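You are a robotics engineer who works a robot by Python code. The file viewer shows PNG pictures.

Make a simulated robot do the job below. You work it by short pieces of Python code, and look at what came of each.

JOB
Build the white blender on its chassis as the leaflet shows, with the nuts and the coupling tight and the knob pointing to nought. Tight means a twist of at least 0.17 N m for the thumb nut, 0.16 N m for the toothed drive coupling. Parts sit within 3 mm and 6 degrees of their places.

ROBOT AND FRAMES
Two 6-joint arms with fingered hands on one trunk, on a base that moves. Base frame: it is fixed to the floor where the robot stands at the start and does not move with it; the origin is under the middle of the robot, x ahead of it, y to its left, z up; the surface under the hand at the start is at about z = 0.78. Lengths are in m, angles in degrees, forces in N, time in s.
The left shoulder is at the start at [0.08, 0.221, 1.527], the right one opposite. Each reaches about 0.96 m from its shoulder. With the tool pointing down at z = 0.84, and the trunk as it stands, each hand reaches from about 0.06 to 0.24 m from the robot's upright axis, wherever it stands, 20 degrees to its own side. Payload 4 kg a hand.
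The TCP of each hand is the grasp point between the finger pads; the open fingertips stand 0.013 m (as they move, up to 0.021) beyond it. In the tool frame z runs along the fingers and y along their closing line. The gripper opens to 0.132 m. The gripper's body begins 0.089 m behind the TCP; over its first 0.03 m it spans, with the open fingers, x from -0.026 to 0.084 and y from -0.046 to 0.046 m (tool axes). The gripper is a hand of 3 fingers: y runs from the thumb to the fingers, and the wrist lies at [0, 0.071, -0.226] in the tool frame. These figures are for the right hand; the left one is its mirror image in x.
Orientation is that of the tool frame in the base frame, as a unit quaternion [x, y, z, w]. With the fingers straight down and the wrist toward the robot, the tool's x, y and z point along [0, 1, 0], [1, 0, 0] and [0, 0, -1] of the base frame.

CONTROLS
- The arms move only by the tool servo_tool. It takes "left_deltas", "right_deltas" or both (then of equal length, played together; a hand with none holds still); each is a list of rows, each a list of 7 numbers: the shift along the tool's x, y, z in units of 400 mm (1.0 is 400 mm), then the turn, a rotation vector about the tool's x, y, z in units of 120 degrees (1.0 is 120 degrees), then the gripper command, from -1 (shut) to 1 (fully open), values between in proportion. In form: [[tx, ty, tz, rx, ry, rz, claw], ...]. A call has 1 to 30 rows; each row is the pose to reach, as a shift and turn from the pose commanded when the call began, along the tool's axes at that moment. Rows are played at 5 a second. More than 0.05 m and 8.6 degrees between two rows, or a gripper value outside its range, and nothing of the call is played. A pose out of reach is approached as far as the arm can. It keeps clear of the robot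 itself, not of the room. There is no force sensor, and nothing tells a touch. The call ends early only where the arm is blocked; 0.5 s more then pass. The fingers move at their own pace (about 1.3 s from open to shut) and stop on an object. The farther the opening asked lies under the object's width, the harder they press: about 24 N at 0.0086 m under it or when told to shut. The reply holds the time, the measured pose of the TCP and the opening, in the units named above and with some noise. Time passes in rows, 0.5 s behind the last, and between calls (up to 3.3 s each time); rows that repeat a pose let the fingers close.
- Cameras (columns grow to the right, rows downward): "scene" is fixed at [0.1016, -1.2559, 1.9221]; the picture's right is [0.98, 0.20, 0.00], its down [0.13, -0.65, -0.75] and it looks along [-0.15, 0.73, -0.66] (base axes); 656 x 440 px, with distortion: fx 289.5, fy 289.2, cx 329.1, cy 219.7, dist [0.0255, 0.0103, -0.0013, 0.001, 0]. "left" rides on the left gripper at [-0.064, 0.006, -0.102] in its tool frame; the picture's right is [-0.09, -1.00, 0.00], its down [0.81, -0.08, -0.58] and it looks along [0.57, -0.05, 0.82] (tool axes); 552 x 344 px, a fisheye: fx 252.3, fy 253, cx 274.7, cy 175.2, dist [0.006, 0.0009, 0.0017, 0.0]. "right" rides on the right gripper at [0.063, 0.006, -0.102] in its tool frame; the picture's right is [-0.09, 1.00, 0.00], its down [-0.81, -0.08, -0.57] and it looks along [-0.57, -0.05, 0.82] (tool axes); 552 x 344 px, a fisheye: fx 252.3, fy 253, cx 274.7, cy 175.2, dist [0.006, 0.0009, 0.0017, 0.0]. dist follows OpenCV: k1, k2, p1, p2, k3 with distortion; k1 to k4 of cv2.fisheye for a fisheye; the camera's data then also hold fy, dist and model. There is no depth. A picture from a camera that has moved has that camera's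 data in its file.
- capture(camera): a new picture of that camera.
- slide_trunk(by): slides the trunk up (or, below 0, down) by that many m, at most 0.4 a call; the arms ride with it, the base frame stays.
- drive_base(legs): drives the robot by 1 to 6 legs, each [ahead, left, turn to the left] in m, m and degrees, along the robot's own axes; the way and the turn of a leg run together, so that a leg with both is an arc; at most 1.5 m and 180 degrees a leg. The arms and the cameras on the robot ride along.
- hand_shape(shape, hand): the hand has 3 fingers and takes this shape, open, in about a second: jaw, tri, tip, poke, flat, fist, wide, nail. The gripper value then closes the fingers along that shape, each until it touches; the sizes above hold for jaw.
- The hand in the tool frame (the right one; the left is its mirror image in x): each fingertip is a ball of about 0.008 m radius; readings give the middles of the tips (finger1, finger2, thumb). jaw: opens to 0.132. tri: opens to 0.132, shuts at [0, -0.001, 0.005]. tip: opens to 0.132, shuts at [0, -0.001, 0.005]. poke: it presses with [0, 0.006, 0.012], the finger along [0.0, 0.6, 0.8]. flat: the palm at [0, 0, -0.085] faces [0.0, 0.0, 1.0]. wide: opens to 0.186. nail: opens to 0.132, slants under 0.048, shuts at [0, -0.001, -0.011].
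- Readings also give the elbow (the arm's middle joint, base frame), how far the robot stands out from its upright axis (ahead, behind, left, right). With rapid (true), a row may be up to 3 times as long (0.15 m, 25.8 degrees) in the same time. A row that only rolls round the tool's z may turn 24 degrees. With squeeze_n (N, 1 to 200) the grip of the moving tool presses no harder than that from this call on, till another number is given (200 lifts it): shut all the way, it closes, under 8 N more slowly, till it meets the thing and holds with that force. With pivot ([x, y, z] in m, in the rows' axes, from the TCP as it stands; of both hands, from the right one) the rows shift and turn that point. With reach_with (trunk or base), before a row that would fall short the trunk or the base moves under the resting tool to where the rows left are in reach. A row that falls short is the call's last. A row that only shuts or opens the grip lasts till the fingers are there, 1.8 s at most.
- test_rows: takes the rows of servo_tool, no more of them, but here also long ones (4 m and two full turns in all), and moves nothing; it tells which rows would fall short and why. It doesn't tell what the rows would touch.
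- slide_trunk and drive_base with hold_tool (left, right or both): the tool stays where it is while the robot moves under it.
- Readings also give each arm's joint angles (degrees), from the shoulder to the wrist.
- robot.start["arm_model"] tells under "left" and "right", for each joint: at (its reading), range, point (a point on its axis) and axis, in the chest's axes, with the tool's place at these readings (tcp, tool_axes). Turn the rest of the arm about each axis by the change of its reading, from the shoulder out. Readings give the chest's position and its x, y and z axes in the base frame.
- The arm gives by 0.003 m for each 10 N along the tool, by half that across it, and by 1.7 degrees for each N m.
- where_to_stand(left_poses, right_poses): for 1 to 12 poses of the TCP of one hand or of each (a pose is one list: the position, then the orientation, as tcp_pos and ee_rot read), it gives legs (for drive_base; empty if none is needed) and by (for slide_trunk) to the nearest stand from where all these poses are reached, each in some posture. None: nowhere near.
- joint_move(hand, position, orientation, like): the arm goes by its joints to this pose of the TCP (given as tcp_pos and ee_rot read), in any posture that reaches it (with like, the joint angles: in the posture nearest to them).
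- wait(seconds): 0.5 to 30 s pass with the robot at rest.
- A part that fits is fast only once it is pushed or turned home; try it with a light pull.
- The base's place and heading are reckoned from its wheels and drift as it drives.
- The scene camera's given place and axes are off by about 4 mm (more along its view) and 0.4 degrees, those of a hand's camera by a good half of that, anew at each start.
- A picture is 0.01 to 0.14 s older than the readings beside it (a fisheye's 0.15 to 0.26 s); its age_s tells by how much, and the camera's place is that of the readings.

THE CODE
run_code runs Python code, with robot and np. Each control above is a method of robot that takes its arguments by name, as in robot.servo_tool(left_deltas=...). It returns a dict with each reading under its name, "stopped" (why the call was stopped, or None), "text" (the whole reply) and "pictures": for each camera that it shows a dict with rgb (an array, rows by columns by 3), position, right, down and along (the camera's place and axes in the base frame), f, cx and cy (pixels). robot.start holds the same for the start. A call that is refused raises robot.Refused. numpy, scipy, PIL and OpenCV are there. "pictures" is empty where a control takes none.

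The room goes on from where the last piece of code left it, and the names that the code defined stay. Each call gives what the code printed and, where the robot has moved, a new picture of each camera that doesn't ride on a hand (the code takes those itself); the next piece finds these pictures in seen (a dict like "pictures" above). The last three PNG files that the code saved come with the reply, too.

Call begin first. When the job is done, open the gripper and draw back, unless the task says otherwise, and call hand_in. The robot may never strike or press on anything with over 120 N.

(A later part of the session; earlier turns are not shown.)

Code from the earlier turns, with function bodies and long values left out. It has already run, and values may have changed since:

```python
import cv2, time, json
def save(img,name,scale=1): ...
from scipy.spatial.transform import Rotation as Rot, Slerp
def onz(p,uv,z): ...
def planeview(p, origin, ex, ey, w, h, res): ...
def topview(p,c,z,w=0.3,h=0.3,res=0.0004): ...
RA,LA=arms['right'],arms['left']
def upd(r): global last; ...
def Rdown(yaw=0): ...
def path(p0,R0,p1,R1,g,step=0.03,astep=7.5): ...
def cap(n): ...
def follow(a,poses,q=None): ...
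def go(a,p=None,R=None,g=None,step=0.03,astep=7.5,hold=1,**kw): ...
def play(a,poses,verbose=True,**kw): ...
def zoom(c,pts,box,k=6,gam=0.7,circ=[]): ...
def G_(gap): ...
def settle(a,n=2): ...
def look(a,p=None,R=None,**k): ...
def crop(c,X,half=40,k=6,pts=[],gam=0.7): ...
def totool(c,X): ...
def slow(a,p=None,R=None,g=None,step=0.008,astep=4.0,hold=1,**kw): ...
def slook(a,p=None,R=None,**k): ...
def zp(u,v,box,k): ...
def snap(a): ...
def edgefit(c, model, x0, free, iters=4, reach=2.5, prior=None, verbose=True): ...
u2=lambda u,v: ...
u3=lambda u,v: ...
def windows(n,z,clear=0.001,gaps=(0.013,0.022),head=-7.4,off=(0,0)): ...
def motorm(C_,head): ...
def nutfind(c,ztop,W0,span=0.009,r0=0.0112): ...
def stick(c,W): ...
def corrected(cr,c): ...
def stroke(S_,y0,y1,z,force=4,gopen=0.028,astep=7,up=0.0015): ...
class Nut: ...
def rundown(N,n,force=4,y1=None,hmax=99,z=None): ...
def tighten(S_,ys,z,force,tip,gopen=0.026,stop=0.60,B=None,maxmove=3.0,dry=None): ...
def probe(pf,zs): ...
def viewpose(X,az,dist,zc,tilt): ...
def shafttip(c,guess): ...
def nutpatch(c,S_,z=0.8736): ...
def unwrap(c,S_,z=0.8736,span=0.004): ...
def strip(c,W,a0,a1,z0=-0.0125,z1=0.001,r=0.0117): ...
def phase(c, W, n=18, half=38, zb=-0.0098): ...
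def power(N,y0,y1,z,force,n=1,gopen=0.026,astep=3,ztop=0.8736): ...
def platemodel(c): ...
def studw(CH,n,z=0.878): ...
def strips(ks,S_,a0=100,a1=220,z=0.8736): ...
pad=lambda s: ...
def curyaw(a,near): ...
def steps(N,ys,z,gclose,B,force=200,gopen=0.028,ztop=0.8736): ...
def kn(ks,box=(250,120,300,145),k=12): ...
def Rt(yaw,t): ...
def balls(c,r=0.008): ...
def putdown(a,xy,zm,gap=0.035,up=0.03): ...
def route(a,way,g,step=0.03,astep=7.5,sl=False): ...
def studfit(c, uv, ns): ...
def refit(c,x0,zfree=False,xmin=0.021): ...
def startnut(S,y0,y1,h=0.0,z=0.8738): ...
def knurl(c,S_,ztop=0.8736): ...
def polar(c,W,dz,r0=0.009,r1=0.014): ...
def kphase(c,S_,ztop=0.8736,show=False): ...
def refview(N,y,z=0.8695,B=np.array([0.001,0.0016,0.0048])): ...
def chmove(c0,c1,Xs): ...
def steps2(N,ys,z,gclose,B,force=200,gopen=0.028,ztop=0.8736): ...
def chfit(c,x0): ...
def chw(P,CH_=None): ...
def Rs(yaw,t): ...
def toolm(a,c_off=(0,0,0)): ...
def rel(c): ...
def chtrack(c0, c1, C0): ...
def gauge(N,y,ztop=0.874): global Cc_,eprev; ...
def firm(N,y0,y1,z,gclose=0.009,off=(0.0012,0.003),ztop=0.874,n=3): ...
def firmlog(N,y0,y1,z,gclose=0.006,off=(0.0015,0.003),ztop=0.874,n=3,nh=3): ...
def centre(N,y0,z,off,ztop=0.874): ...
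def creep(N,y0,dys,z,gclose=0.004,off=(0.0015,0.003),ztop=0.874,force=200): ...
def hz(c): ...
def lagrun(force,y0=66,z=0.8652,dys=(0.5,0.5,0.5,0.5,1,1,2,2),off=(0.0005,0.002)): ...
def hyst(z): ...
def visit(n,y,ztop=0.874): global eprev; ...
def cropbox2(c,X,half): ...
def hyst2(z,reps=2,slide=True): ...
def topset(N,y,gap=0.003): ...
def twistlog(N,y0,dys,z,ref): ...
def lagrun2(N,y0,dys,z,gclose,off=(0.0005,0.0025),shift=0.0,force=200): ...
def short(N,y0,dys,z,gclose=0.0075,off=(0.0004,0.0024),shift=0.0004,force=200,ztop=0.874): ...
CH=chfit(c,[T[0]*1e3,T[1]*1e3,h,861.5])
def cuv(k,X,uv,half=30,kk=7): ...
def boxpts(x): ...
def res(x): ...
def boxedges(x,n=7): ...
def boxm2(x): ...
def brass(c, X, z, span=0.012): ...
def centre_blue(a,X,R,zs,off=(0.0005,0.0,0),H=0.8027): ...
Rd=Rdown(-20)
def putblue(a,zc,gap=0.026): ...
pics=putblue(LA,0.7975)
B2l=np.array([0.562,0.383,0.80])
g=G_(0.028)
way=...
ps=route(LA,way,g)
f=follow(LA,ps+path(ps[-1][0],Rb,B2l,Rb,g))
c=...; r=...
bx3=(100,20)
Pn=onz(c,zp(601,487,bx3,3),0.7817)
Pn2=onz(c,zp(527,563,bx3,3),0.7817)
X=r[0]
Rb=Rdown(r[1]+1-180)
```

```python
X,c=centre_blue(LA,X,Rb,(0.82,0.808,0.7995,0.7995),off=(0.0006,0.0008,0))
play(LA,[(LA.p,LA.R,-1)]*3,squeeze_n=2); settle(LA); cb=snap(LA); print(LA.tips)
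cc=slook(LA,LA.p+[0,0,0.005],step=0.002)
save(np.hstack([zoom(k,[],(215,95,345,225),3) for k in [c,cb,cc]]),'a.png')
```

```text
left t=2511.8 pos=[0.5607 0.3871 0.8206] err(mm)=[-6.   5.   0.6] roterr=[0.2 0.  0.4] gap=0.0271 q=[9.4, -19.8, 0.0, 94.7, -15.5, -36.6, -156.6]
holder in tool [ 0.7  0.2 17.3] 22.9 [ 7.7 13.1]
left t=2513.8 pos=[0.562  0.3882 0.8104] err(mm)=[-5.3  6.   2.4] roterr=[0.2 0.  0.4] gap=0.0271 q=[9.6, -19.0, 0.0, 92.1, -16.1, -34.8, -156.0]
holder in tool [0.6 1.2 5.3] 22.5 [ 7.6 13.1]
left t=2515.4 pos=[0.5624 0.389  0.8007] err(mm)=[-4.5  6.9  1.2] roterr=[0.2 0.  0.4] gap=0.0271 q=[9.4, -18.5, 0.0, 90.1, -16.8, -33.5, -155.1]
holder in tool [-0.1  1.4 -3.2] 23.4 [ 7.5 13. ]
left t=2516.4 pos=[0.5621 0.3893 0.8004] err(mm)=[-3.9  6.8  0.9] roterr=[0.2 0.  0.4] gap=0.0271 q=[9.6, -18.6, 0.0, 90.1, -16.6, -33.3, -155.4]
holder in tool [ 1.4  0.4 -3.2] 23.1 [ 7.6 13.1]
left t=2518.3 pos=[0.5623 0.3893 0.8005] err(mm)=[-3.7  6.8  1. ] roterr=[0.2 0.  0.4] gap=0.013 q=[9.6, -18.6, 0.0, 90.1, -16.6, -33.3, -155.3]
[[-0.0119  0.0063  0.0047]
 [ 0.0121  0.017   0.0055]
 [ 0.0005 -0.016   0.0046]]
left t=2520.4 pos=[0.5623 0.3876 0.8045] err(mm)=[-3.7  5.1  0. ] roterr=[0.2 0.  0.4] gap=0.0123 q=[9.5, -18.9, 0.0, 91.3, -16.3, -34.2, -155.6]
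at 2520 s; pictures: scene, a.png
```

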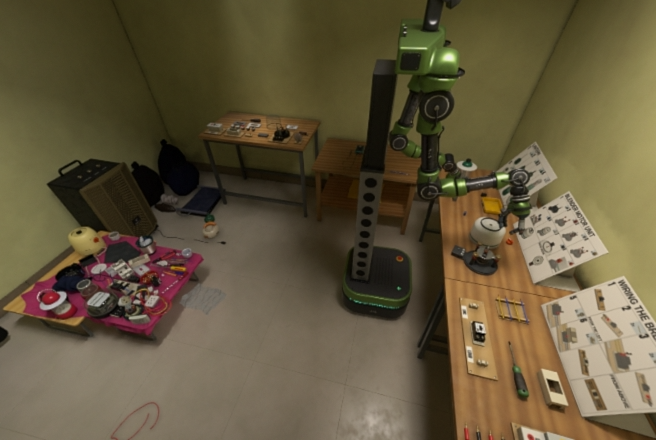

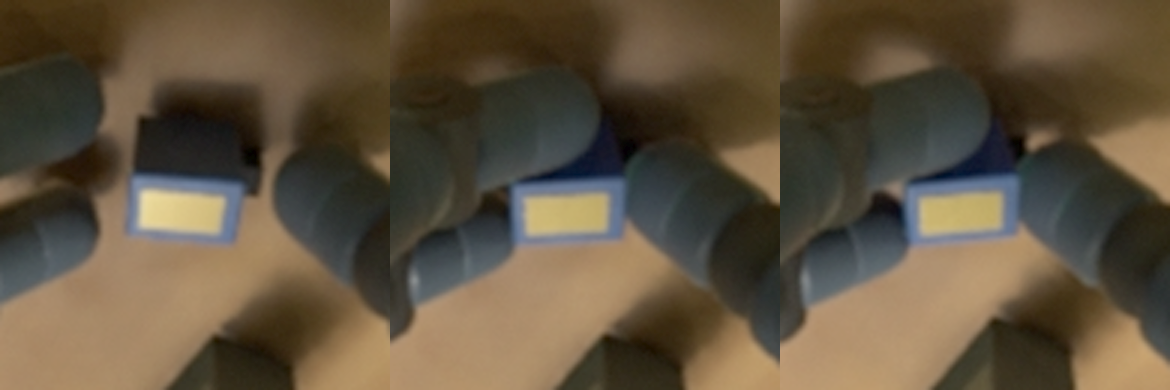

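```python
way=[([0.556,0.378,0.805],Rdown(-145)),([0.549,0.372,0.805],Rdown(-100)),([0.549,0.28,0.805],Rdown(-95)),([0.575,0.245,0.805],Rdown(-85))]
ps=route(LA,way,-1,0.006,3,True); f=follow(LA,ps); print(f)
ps2=path(way[-1][0],way[-1][1],[0.58,0.235,0.805],Rdown(-10),-1)+path([0.58,0.235,0.805],Rdown(-10),[0.58,0.235,0.805],Rdown(70),-1); print(follow(LA,ps+ps2))
if f[0]=='ok':
    play(LA,ps+[ps[-1]]*2); c=snap(LA); print(LA.tips); save(zoom(c,[],(100,20,460,320),3),'a.png')
```

```text
('ok', np.float64(19.2), array([-25.,  -2.,  75., -34., -95., -57.]))
('ok', np.float64(2.8), array([ -3.,  -3.,  77.,  38., -88.,  66.]))
left t=2531.7 pos=[0.571  0.2493 0.8059] err(mm)=[-4.   4.3  0.9] roterr=[0.3 0.1 0.4] gap=0.0123 q=[-25.0, -3.0, 0.0, 77.2, -34.3, -95.9, -56.8]
[[-0.0119  0.0063  0.0047]
 [ 0.0119  0.016   0.0052]
 [ 0.0005 -0.016   0.0046]]
at 2532 s; pictures: scene, a.png
```

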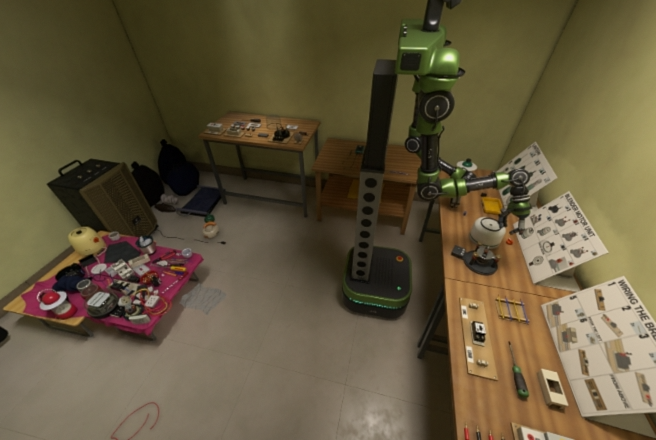

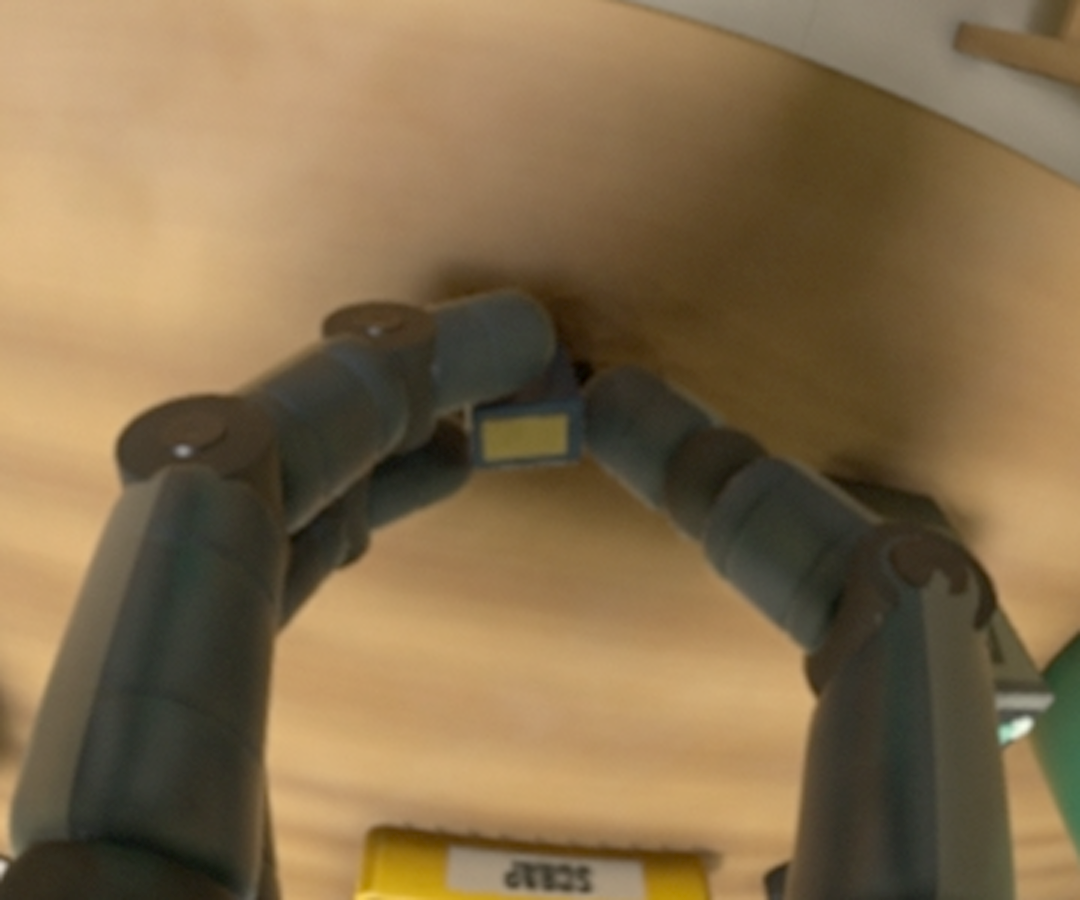

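```python
r=brass(c,np.r_[LA.p[:2],0.8],0.8027+0.0055); print(r); dyaw=r[1]-95; print('holder axis vs hand',dyaw)
yend=66-dyaw
way=[([0.578,0.21,0.805],Rdown(-75)),([0.578,0.20,0.805],Rdown(-5)),([0.58,0.15,0.805],Rdown(yend))]
ps=route(LA,way,-1,0.006,3.5,True); f=follow(LA,ps); print(f)
if f[0]=='ok':
    play(LA,ps+[ps[-1]]*2); pics=putblue(LA,0.7995,gap=0.030); r=brass(pics[2],np.r_[LA.p[:2],0.8],0.8027); print(r); HB=r
    save(np.hstack([zoom(k,[],(215,75,345,225),3) for k in pics]),'a.png')
```

```text
None
Traceback (most recent call last):
  File "code224", line 1, in <module>
    r=brass(c,np.r_[LA.p[:2],0.8],0.8027+0.0055); print(r); dyaw=r[1]-95; print('holder axis vs hand',dyaw)
                                                                 ~^^^
TypeError: 'NoneType' object is not subscriptable
at 2532 s; pictures: none, as the robot has not moved
```

```python
way=[([0.578,0.21,0.805],Rdown(-75)),([0.578,0.20,0.805],Rdown(-5)),([0.58,0.15,0.805],Rdown(58))]
ps=route(LA,way,-1,0.006,3.5,True); f=follow(LA,ps); print(f)
if f[0]=='ok':
    play(LA,ps+[ps[-1]]*2); pics=putblue(LA,0.7995,gap=0.030); r=brass(pics[2],np.r_[LA.p[:2],0.8],0.8027); print(r); HB=r
    save(np.hstack([zoom(k,[],(215,75,345,225),3) for k in pics]),'a.png')
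```

```text
('ok', np.float64(2.9), array([-17.,   2.,  72.,  39., -87.,  68.]))
left t=2543.0 pos=[0.5779 0.1564 0.8046] err(mm)=[-2.1  6.4 -0.4] roterr=[-0.1 -0.1  0.3] gap=0.0122 q=[-17.1, 0.3, 0.0, 73.5, 38.6, -86.8, 68.3]
left t=2545.8 pos=[0.5775 0.1559 0.8   ] err(mm)=[-2.5  5.9  1.3] roterr=[-0.3 -0.2  0.3] gap=0.0122 q=[-17.1, 0.6, 0.0, 72.3, 38.7, -86.1, 67.7]
left t=2549.9 pos=[0.5774 0.1573 0.8243] err(mm)=[-2.6  7.3  0.6] roterr=[0.3 0.2 0.3] gap=0.0308 q=[-17.3, -0.8, 0.0, 78.1, 38.2, -89.5, 70.8]
(array([0.5795, 0.1532, 0.8027]), np.float64(66.24459280886991), array([ 6.7711, 12.5023]))
at 2550 s; pictures: scene, a.png
```

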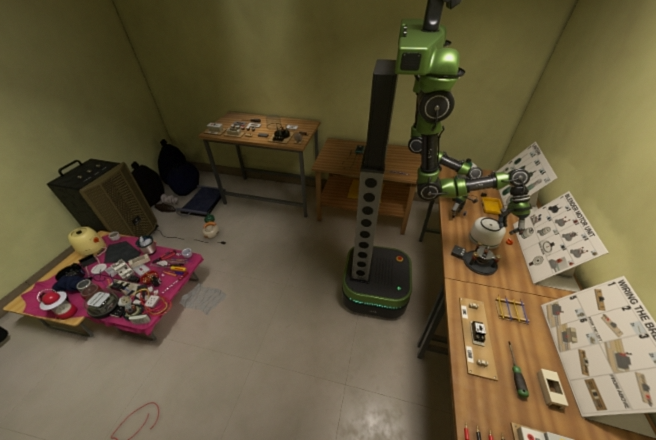

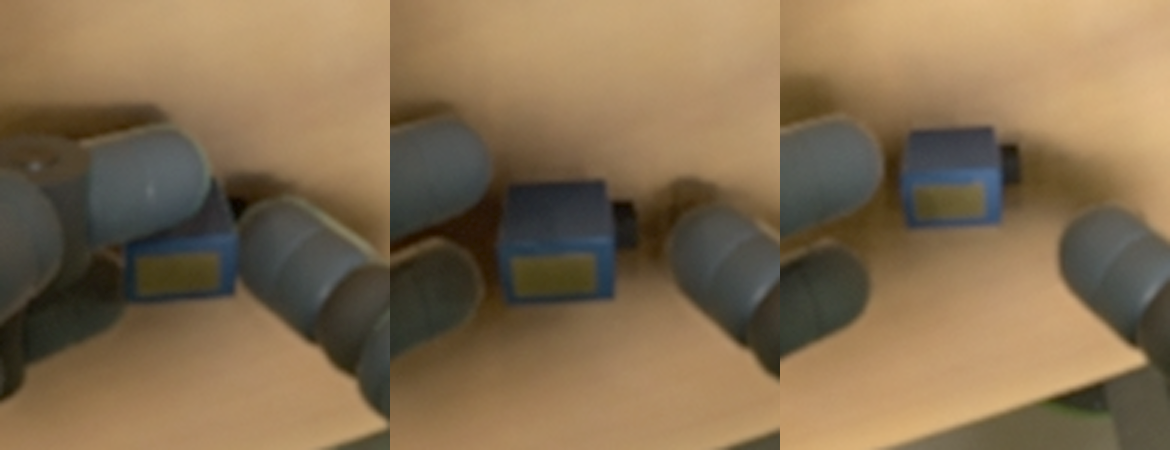

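```python
go(LA,[0.59,0.18,0.88],Rdown(85)); go(LA,[0.66,0.27,1.02],Rt(125,0)); go(LA,[0.70,0.56,1.08],Rt(140,0))
PV=[]
for p,y in (([0.69,-0.185,0.945],90),([0.675,-0.165,0.93],150)):
    c=look(RA,p,Rdown(y),g=G_(0.1)); CH=chfit(c,CH) if y==90 else CH; PV.append(c)
Rz=Rot.from_euler('z',CH[2],degrees=True); ims=[]
for k in PV:
    im=planeview(k,chw([0,0,0.871]),Rz.apply([0,-1,0]),Rz.apply([-1,0,0]),0.09,0.045,0.000075).copy()
    for mm in range(-40,41,5): cv2.line(im,(int(600+mm/0.075),0),(int(600+mm/0.075),12 if mm%10 else 25),(255,0,0),1)
    for mm in range(-20,21,5): cv2.line(im,(0,int(300+mm/0.075)),(12 if mm%10 else 25,int(300+mm/0.075)),(255,0,0),1)
    ims.append(im)
save(np.vstack(ims),'a.png')
```

```text
left t=2551.2 pos=[0.586  0.1849 0.8808] err(mm)=[-4.   4.9  0.8] roterr=[ 0.2 -0.   0.2] gap=0.0308 q=[-11.8, -7.7, 0.0, 94.9, 39.7, -83.4, 93.4]
left t=2553.4 pos=[0.6569 0.2763 1.0207] err(mm)=[-3.1  6.3  0.7] roterr=[-0.3  0.   0.4] gap=0.0308 q=[2.0, -4.1, 0.0, 114.8, 32.7, -86.8, 128.4]
left t=2556.5 pos=[0.6944 0.5658 1.0804] err(mm)=[-5.6  5.8  0.4] roterr=[0.1 0.3 0.2] gap=0.0309 q=[37.9, 16.8, 0.0, 99.8, 39.8, -102.9, 116.1]
right t=2558.1 pos=[ 0.6942 -0.1893  0.9442] err(mm)=[ 4.2 -4.3 -0.8] roterr=[-0.5 -0.1  0. ] gap=0.1013 q=[-0.3, 5.7, 0.0, 91.0, -40.6, -95.3, -93.8]
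fit [ 659.69 -179.18  -23.58  861.88] rms 0.32
fit [ 659.69 -179.18  -23.58  861.89] rms 0.32
fit [ 659.68 -179.18  -23.58  861.9 ] rms 0.32
right t=2560.5 pos=[ 0.6815 -0.1677  0.9294] err(mm)=[ 6.5 -2.7 -0.6] roterr=[-0.  -0.2  0. ] gap=0.1013 q=[2.1, -5.6, 0.0, 101.1, -20.5, -60.4, -147.3]
at 2561 s; pictures: scene, a.png
```

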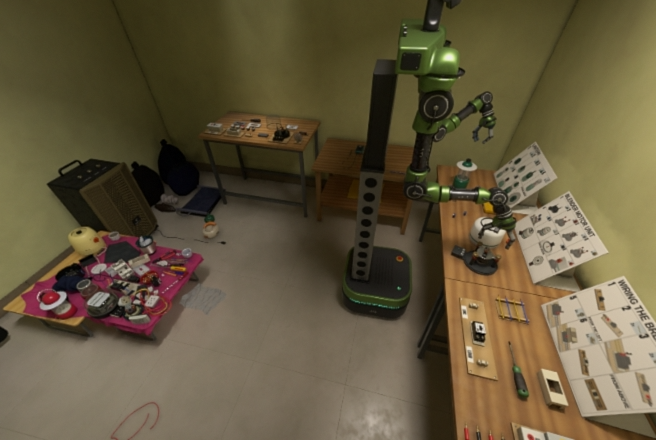

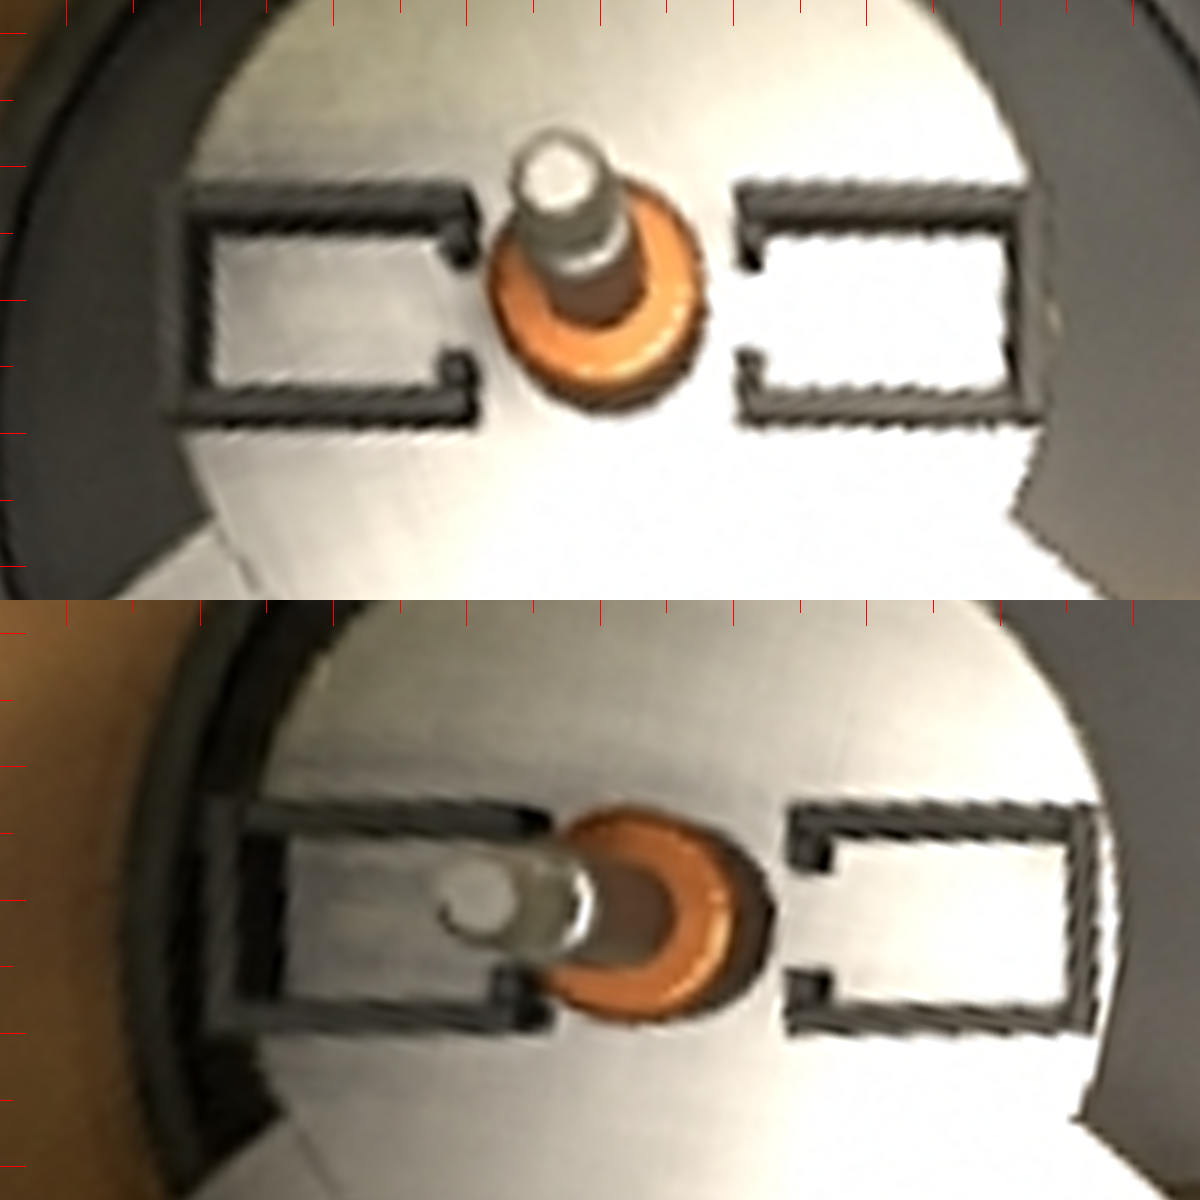

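```python
XA=np.array([0.635,0.194,0.8027]); RPa=Rdown(162.8); g=G_(0.024)
ps=route(RA,[([0.60,-0.02,0.95],Rdown(145)),([0.63,0.17,0.90],RPa),([XA[0],XA[1],0.835],RPa)],g); f=follow(RA,ps+path(ps[-1][0],RPa,[XA[0],XA[1],0.799],RPa,g)); print(f)
play(RA,[(RA.p,RA.R,g)]*4,verbose=False); play(RA,ps+[ps[-1]]*3); c=snap(RA); r=brass(c,XA,0.8027); print(r)
x1=np.array([r[0][0]*1e3,r[0][1]*1e3,r[1],17.7,12,21]) if r else np.array([635,194,72.8,17.7,12,21])
save(zoom(c,boxm2(x1),(200,60,400,220),6),'a.png')
```

```text
('ok', np.float64(30.7), array([-49.,  18.,  50., -44., -58., -93.]))
right t=2566.8 pos=[0.6416 0.1912 0.8345] err(mm)=[ 6.6 -2.8 -0.5] roterr=[-0.3  0.   0. ] gap=0.023 q=[-47.8, 14.1, 0.0, 61.2, -41.1, -63.1, -99.6]
(array([0.6348, 0.1953, 0.8027]), np.float64(72.31501423158963), array([ 6.9566, 13.1439]))
at 2567 s; pictures: scene, a.png
```

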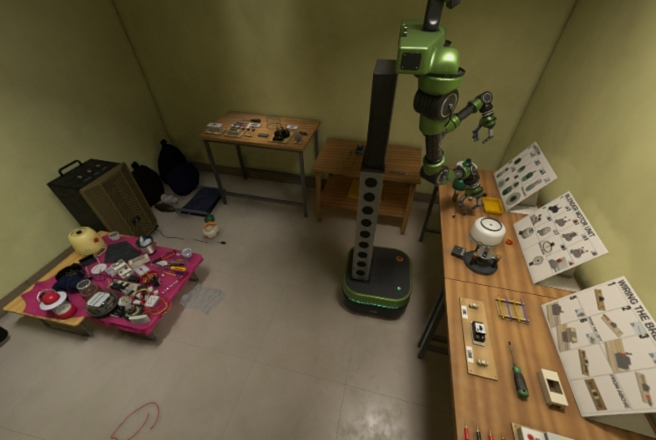

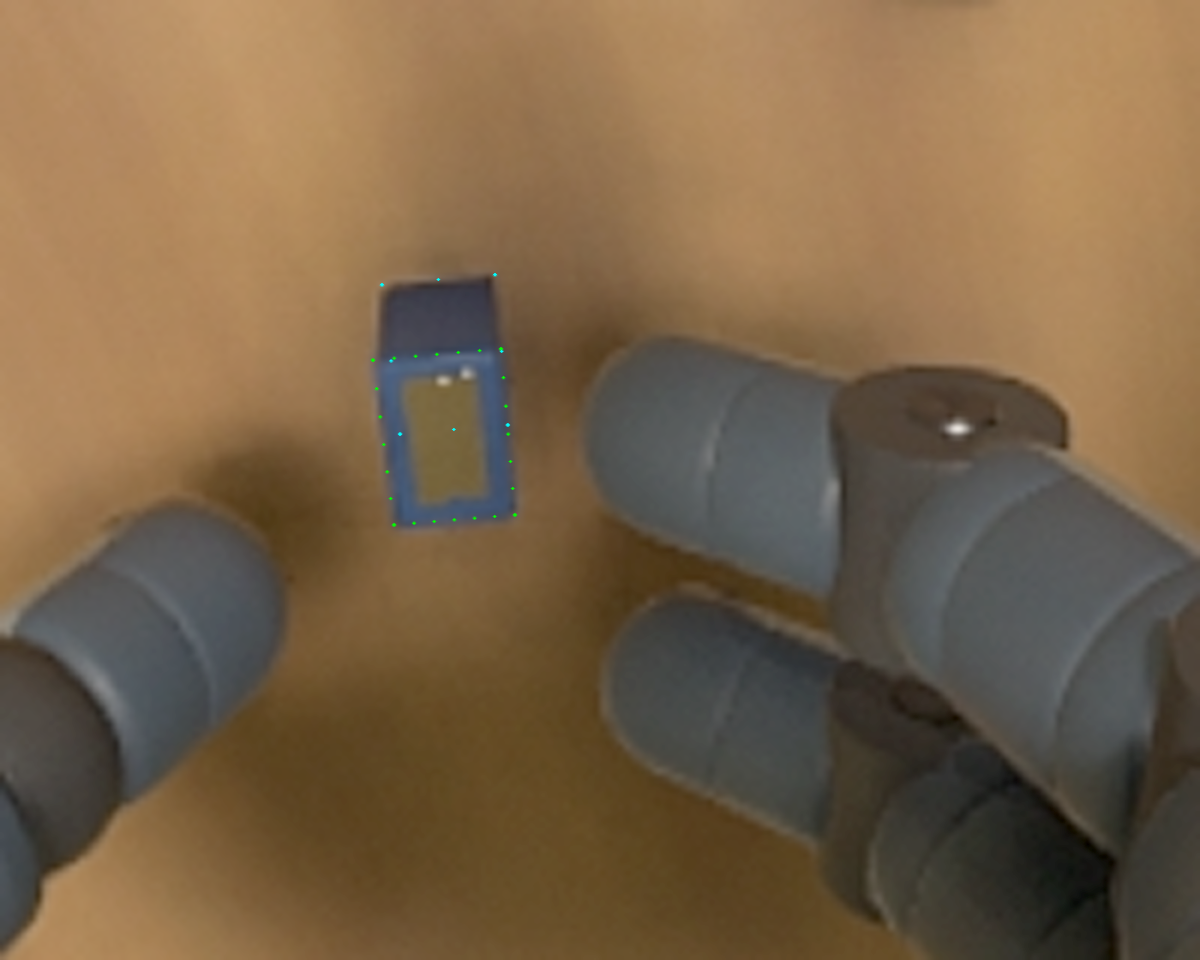

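```python
import inspect
c=snap(RA); save(c['rgb'],'a.png',2)
s=cap('scene'); save(s['rgb'],'s.png',2)
print(RA.p,RA.R.as_euler('xyz',degrees=True), RA.tips)
r=brass(c,np.array([0.6348,0.1953,0.8027]),0.8027,span=0.006); print(r)
save(np.hstack([topview(c,[0.6348,0.1953],0.8027,0.06,0.06,0.0001),topview(c,[0.6348,0.1953],0.787,0.06,0.06,0.0001)]),'b.png')
```

```text
[0.635 0.194 0.835] [-180.     0.  -107.2] [[ 0.012   0.019   0.0055]
 [-0.0119  0.02    0.0048]
 [-0.0005 -0.0215  0.0034]]
(array([0.6348, 0.1953, 0.8027]), np.float64(72.23886397730442), array([ 6.9516, 13.1245]))
at 2567 s; pictures: a.png, s.png, b.png
```

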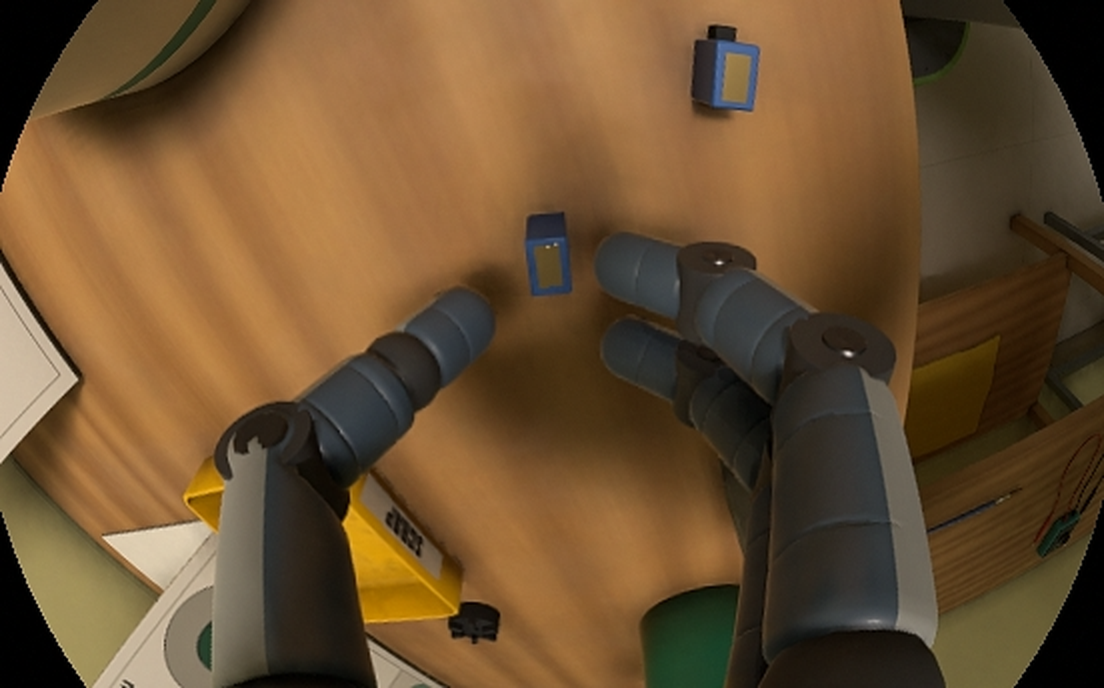

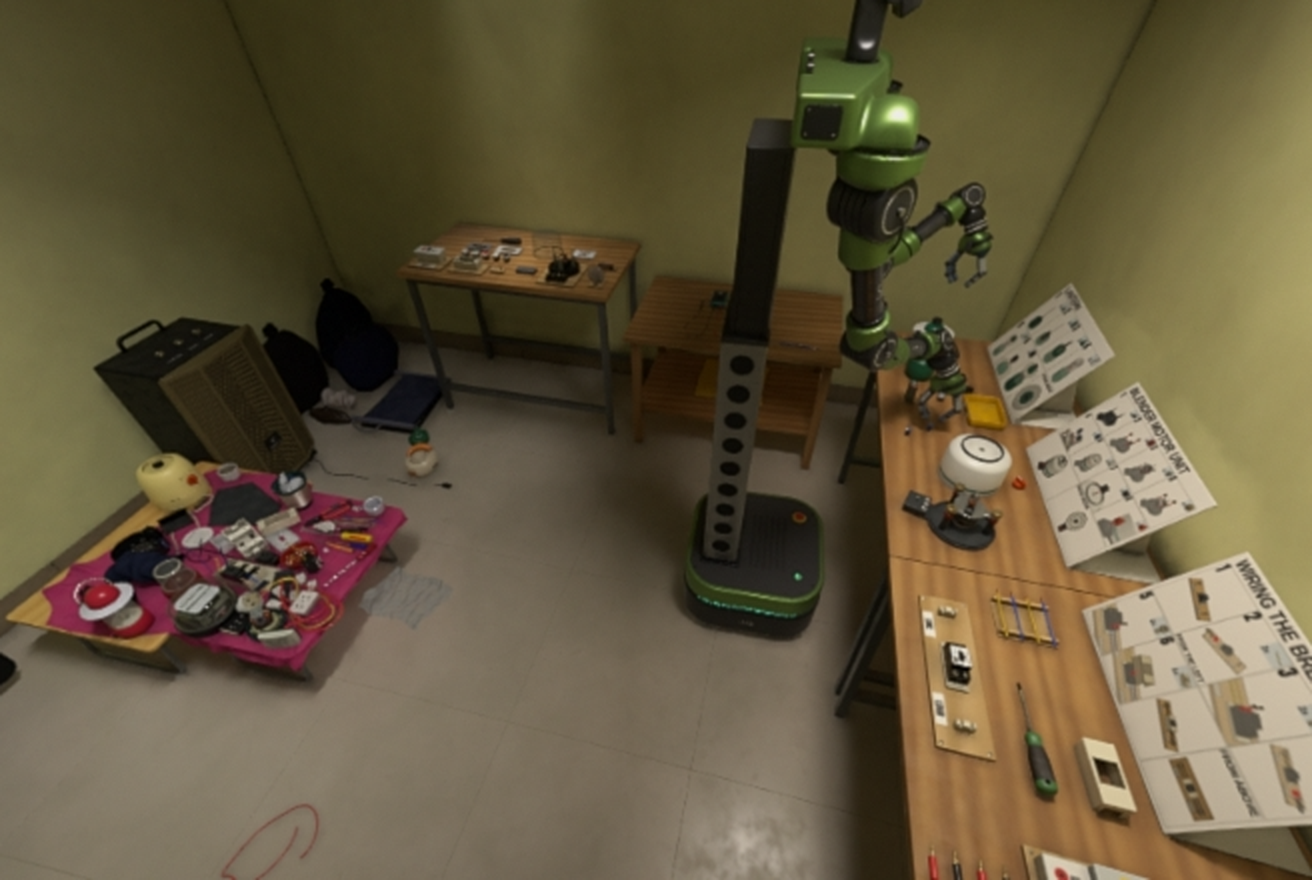

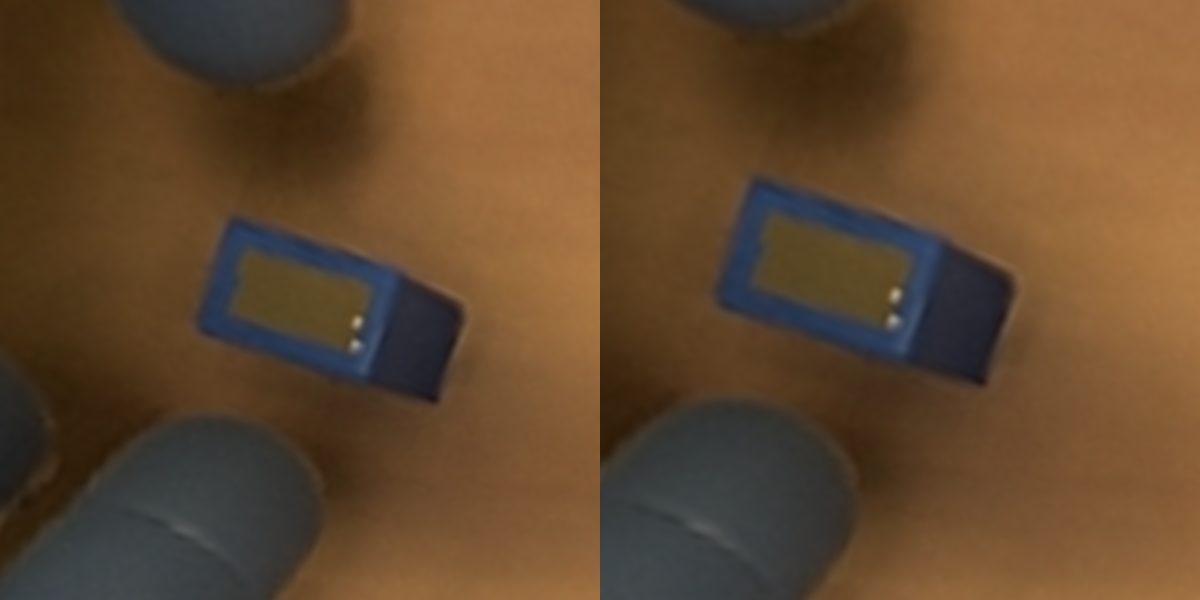

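```python
RPa=Rdown(162.3)
X,c=centre_blue(RA,np.array([0.6348,0.1953,0.8027]),RPa,(0.82,0.808,0.801),off=(0,0,0))
save(crop(c,X,70,6),'a.png'); print(RA.tips,RA.p,RA.mp)
```

```text
right t=2568.5 pos=[0.6394 0.192  0.8195] err(mm)=[ 4.6 -3.3 -0.5] roterr=[-0.4 -0.3  0. ] gap=0.023 q=[-48.1, 15.4, 0.0, 56.6, -42.6, -61.0, -96.2]
holder in tool [-1.  -0.7 17.3] 71.7 [ 7.  13.1]
right t=2570.3 pos=[0.6408 0.1931 0.8063] err(mm)=[ 5.  -3.  -1.7] roterr=[-0.4 -0.3  0. ] gap=0.023 q=[-48.1, 16.6, 0.0, 52.6, -43.7, -59.0, -94.1]
holder in tool [-1.  -0.3  5.3] 72.4 [ 7.  13.3]
right t=2571.9 pos=[0.6427 0.1933 0.7993] err(mm)=[ 6.3 -3.6 -1.7] roterr=[-0.4 -0.3  0. ] gap=0.023 q=[-48.0, 17.6, 0.0, 49.8, -44.5, -57.7, -92.7]
holder in tool [ 0.1  0.8 -1.7] 72.3 [ 7.1 13.3]
[[ 0.012   0.019   0.0055]
 [-0.0119  0.02    0.0048]
 [-0.0005 -0.0215  0.0034]] [0.6364 0.1969 0.801 ] [0.6428 0.1933 0.7992]
at 2572 s; pictures: scene, a.png
```

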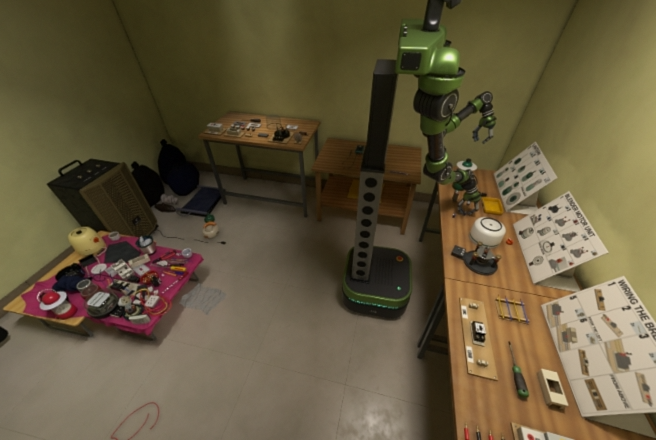

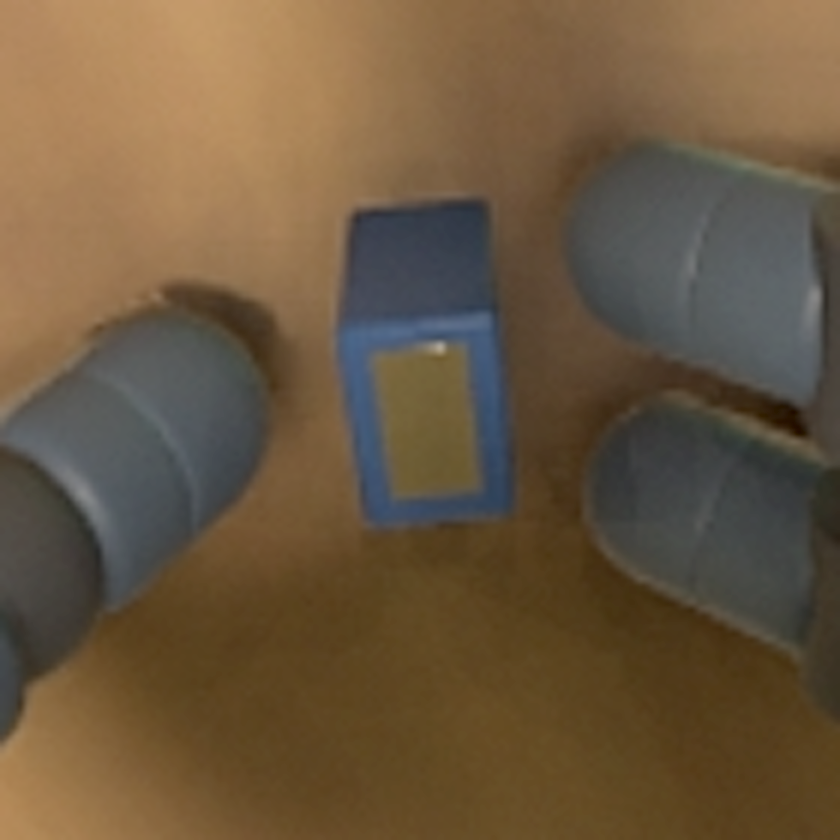

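```python
p=RA.p+RPa.apply([0,0.0012,0])+[0,0,0.0005]
slow(RA,p,hold=2)
play(RA,[(RA.p,RA.R,-1)]*8,squeeze_n=3.5)
c1=snap(RA); print(RA.tips,RA.gap)
r=brass(c1,X,0.8027,span=0.006); print(r, np.round(totool(c1,r[0])*1e3,1))
save(crop(c1,X,70,6),'a.png')
```

```text
right t=2572.9 pos=[0.6409 0.1939 0.8007] err(mm)=[ 5.6 -3.4 -0.8] roterr=[-0.4 -0.3  0. ] gap=0.023 q=[-48.2, 17.6, 0.0, 50.0, -44.4, -57.8, -92.7]
right t=2575.5 pos=[0.6409 0.194  0.8008] err(mm)=[ 5.6 -3.3 -0.7] roterr=[-0.4 -0.3  0. ] gap=0.0046 q=[-48.1, 17.5, 0.0, 50.0, -44.4, -57.9, -92.7]
[[ 0.012   0.0121  0.006 ]
 [-0.0121  0.0127  0.0049]
 [ 0.     -0.0112  0.0048]] 0.0046
(array([0.6329, 0.197 , 0.8027]), np.float64(81.95156191910503), array([ 7.0601, 13.2915])) [ 1.   2.1 -1.2]
at 2576 s; pictures: scene, a.png
```

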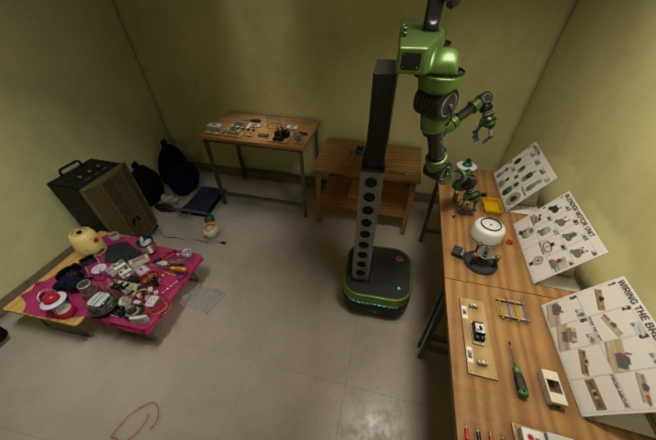

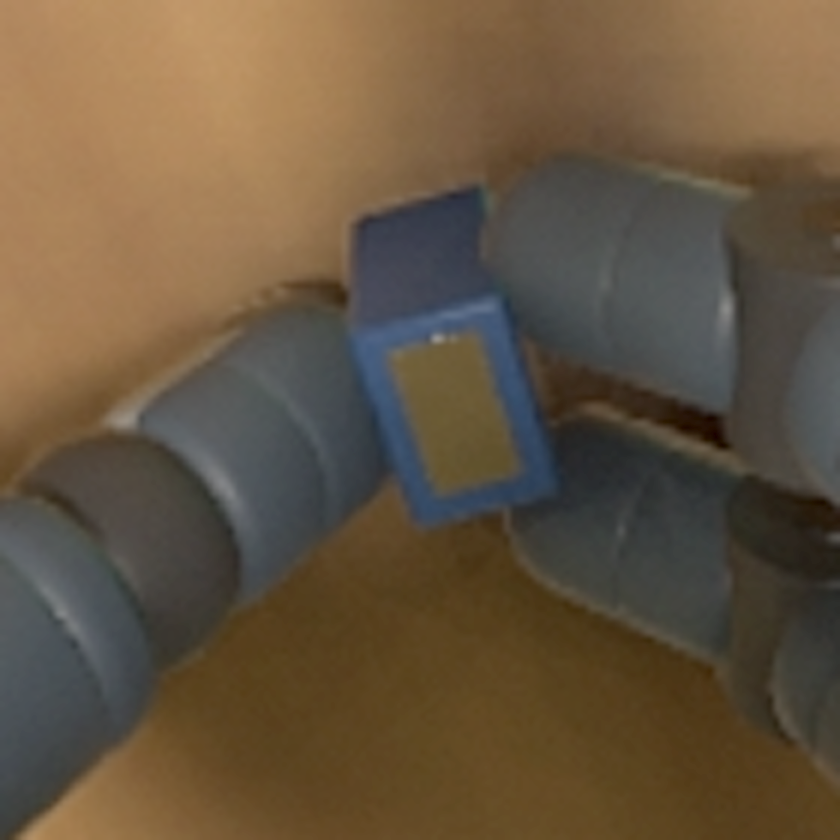

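```python
slow(RA,RA.p+[0,0,0.006],step=0.002,hold=2)
c2=snap(RA); print(RA.tips,RA.gap)
slow(RA,RA.p+[0,0,0.03],step=0.005,hold=2)
c3=snap(RA); print(RA.tips,RA.gap)
save(np.hstack([crop(k,k['cp'],50,5) for k in (c1,c2,c3)]),'a.png')
```

```text
right t=2577.2 pos=[0.6415 0.1934 0.806 ] err(mm)=[ 6.2 -3.9 -1.5] roterr=[-0.4 -0.3  0. ] gap=0.0045 q=[-48.1, 16.9, 0.0, 52.1, -43.8, -58.8, -93.9]
[[ 0.0127  0.0125  0.0064]
 [-0.0121  0.0127  0.0049]
 [ 0.     -0.0112  0.0048]] 0.0045
right t=2579.5 pos=[0.6412 0.1948 0.8359] err(mm)=[ 5.9 -2.5 -1.6] roterr=[-0.4 -0.3  0. ] gap=0.0045 q=[-48.2, 14.2, 0.0, 61.4, -41.3, -63.8, -99.0]
[[ 0.0127  0.0125  0.0064]
 [-0.0121  0.0127  0.0049]
 [ 0.     -0.0112  0.0048]] 0.0045
at 2580 s; pictures: scene, a.png
```

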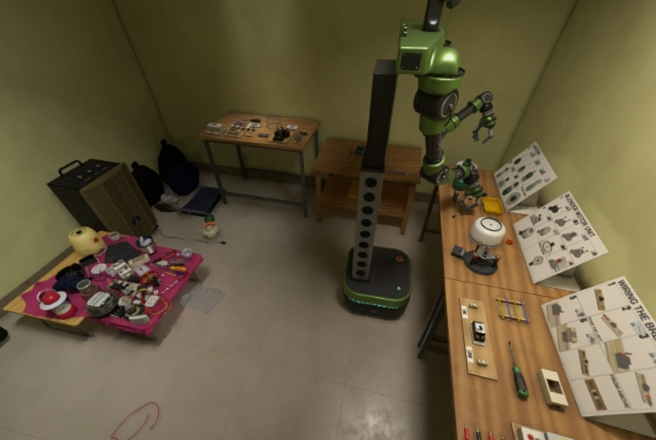

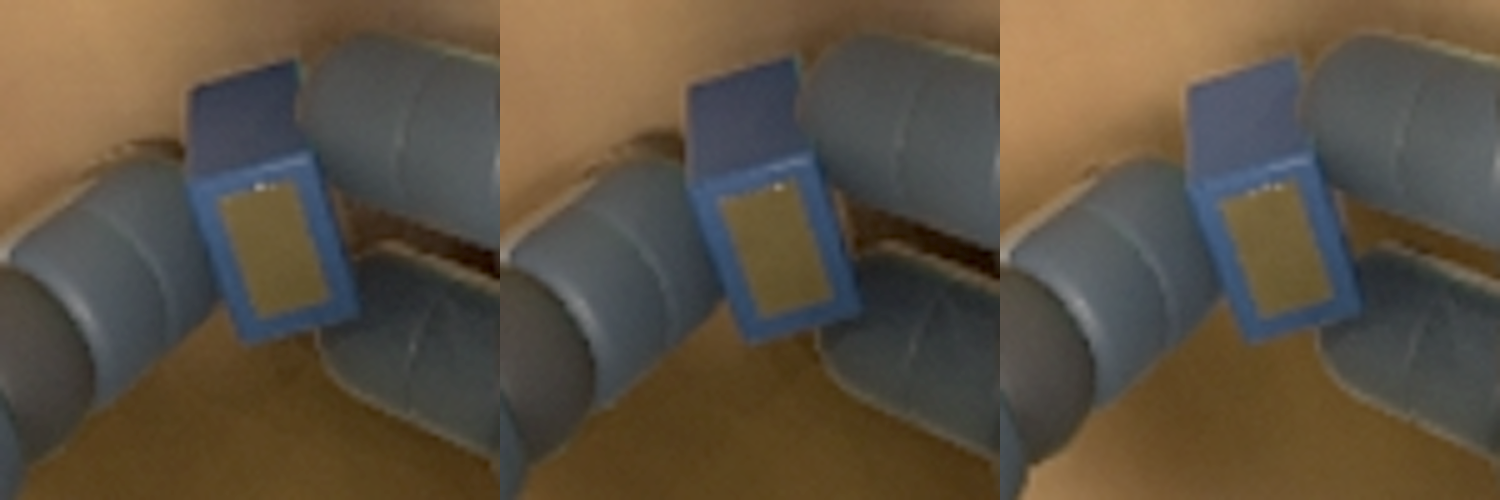

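```python
def hpts(x):
    # x: [tx,ty,tz (mm, bottom centre in tool), rx,ry,rz deg, L,W,H]; holder frame: x along tool x, z along tool z (down)
    R_=Rot.from_euler('xyz',x[3:6],degrees=True); return lambda P:(R_.apply(np.asarray(P,float))+x[:3])/1e3
def hmodel(c,right_edge=(0.0,0.3),left_edge=(0,1)):
    def m(x):
        L,W,H=x[6:9]; T=hpts(x); Wd=lambda P:c['cR'].apply(T(P))+c['cp']; out=[]
        def seg(a,b,n=7,lo=0.0,hi=1.0):
            t=np.linspace(0,1,n); P=np.array(a)+(np.array(b)-np.array(a))*t[:,None]; k=(t>0)&(t<1)&(t>=lo)&(t<=hi); out.append((Wd(P),k))
        C=np.array([[-L/2,-W/2,-H],[-L/2,W/2,-H],[L/2,W/2,-H],[L/2,-W/2,-H]])
        for i in (0,1,3): seg(C[i],C[(i+1)%4],9)
        seg([L/2,-W/2,0],[L/2,W/2,0],9)
        seg([L/2,-W/2,0],[L/2,-W/2,-H],11,*left_edge); seg([L/2,W/2,0],[L/2,W/2,-H],11,*right_edge)
        bl,bw=x[9:11]; B=np.array([[-bl/2,-bw/2,-H-0.3],[-bl/2,bw/2,-H-0.3],[bl/2,bw/2,-H-0.3],[bl/2,-bw/2,-H-0.3]])
        for i in range(4): seg(B[i],B[(i+1)%4],7)
        return out
    return m
def showm(c,m,x,half=50,k=8,X=None):
    return crop(c,c['cp'] if X is None else X,half,k,[(np.vstack([P[k_] for P,k_ in m(x)]),(0,255,0))])
x0=np.array([0.1,0.8,19.3,0,0,0,17.7,12,21,13.3,7.1])
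m=hmodel(c,(0,1)); xa=edgefit(c,m,x0,[0,1,5,6,7,8,9,10],reach=2)
xa=edgefit(c,m,xa,[0,1,5,6,7,8,9,10],reach=1.5)
xb=edgefit(c,m,xa,[0,1,2,3,4,5],reach=1.5)
x1=xa.copy(); x1[[0,1,2,5]]=[1,2,19.8,-10]
m3=hmodel(c3); xc=edgefit(c3,m3,x1,[0,1,3,5],reach=3); xc=edgefit(c3,m3,xc,[0,1,3,4,5],reach=2);xd=edgefit(c3,m3,xc,[0,1,2,3,4,5],reach=1.5)
save(np.hstack([showm(c,m,xa),showm(c3,m3,xc)]),'a.png')
```

```text
fit [-0.59  0.73 19.3   0.    0.    0.67 19.38 11.93 19.55 13.79  7.28] rms 0.16
fit [-0.6   0.73 19.3   0.    0.    0.61 19.41 11.9  19.52 13.82  7.28] rms 0.12
fit [-0.63  1.05 19.24 -1.03 -0.31 -0.27 19.41 11.9  19.52 13.82  7.28] rms 0.11
fit [  0.34   1.64  19.8    1.87   0.   -10.59  19.41  11.9   19.52  13.82   7.28] rms 0.26
fit [  0.8    1.66  19.8    1.51   2.06 -10.5   19.41  11.9   19.52  13.82   7.28] rms 0.13
fit [  0.73   1.65  19.95   1.5    2.15 -10.49  19.41  11.9   19.52  13.82   7.28] rms 0.1
at 2580 s; pictures: a.png
```

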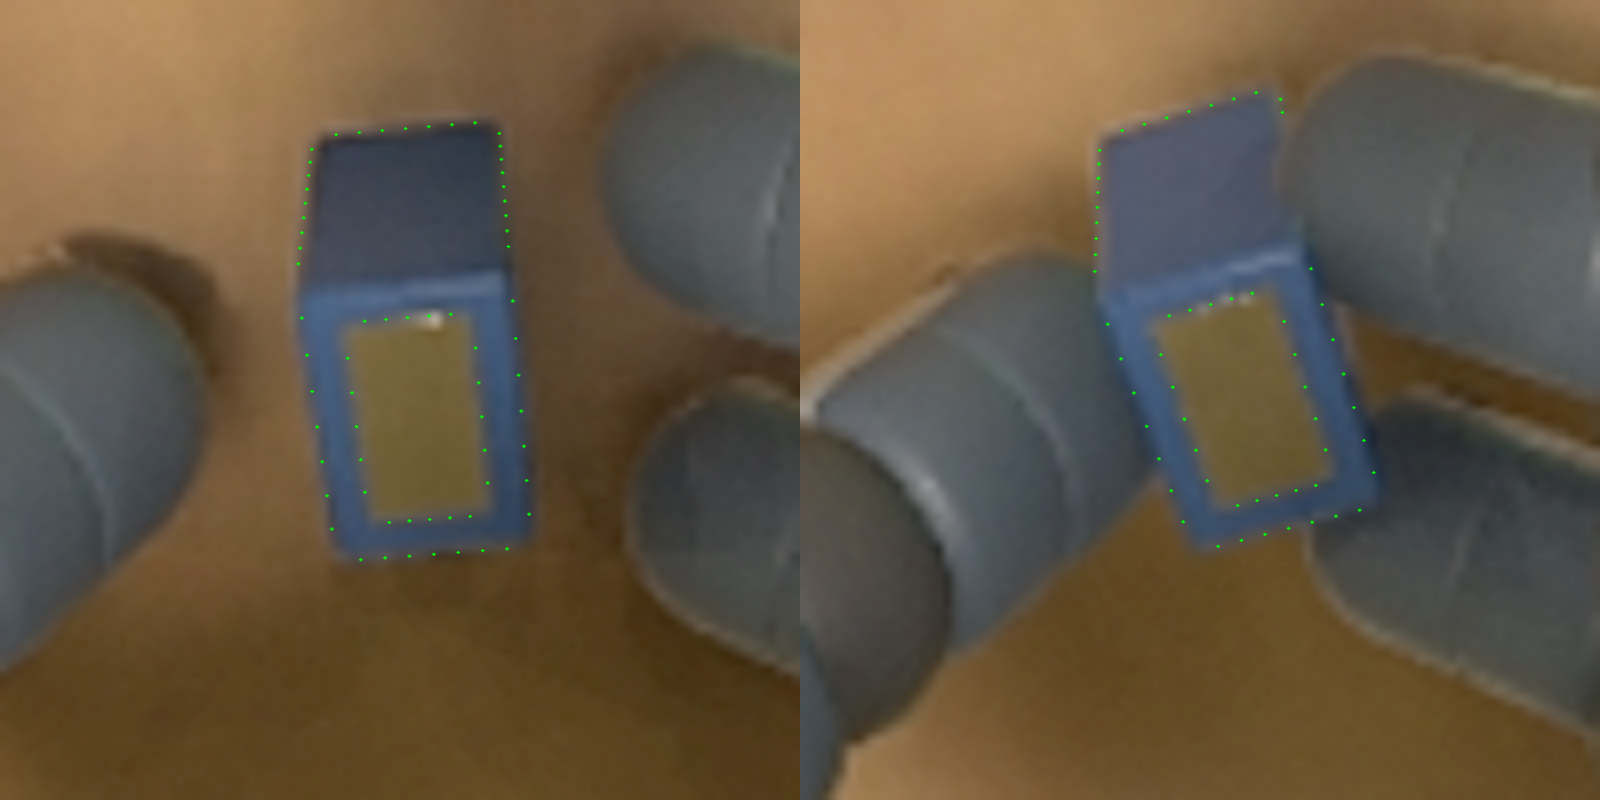

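```python
for sh in ('tip','tri','nail'):
    r=robot.hand_shape(shape=sh,hand='left'); upd(r); LA.g=1.0
    play(LA,[(LA.p,LA.R,G_(0.012))]*8,verbose=False,squeeze_n=20); print(sh,LA.gap,LA.tips.tolist())
print([j['range'] for j in robot.start['arm_model']['right']['joints']] if 'joints' in robot.start['arm_model']['right'] else robot.start['arm_model']['right'])
```

```text
tip 0.0127 [[-0.0119, 0.0137, 0.0049], [0.0129, 0.0139, 0.0052], [-0.0004, -0.0144, 0.0047]]
tri 0.0113 [[-0.0113, 0.0143, 0.0052], [0.0115, 0.014, 0.0049], [0.0005, -0.0152, 0.0036]]
nail 0.0116 [[-0.0124, 0.0141, -0.0111], [0.0115, 0.0138, -0.0111], [-0.0002, -0.0145, -0.0119]]
{'at': [-10.82, 53.39, 0.0, 23.07, 7.71, -115.67, 11.67], 'range': [[-107.0, 107.0], [-66.0, 124.0], [0.0, 0.0], [2.0, 147.0], [-164.0, 164.0], [-115.0, 115.0], [-172.0, 172.0]], 'point': [[0.0754, -0.2237, 0.1036], [0.0756, -0.2235, 0.0], [0.1645, -0.2064, -0.0668], [0.3941, -0.1624, -0.1922], [0.4901, -0.144, -0.2544], [0.7123, -0.1014, -0.3081], [0.6675, -0.1013, -0.3619]], 'axis': [[0.0028, 0.0017, -1.0], [0.1878, -0.9822, -0.0012], [0.0, 0.0, 0.0], [0.1878, -0.9822, -0.0012], [0.9556, 0.1829, -0.231], [0.1556, -0.979, -0.1318], [-0.6395, 0.0018, -0.7688]], 'slides': [False, False, False, False, False, False, False], 'tcp': [0.6426, -0.1009, -0.534], 'tool_axes': [[0.0, 1.0, 0.0024], [1.0, 0.0, 0.0042], [0.0042, 0.0024, -1.0]]}
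at 2594 s; pictures: scene
```

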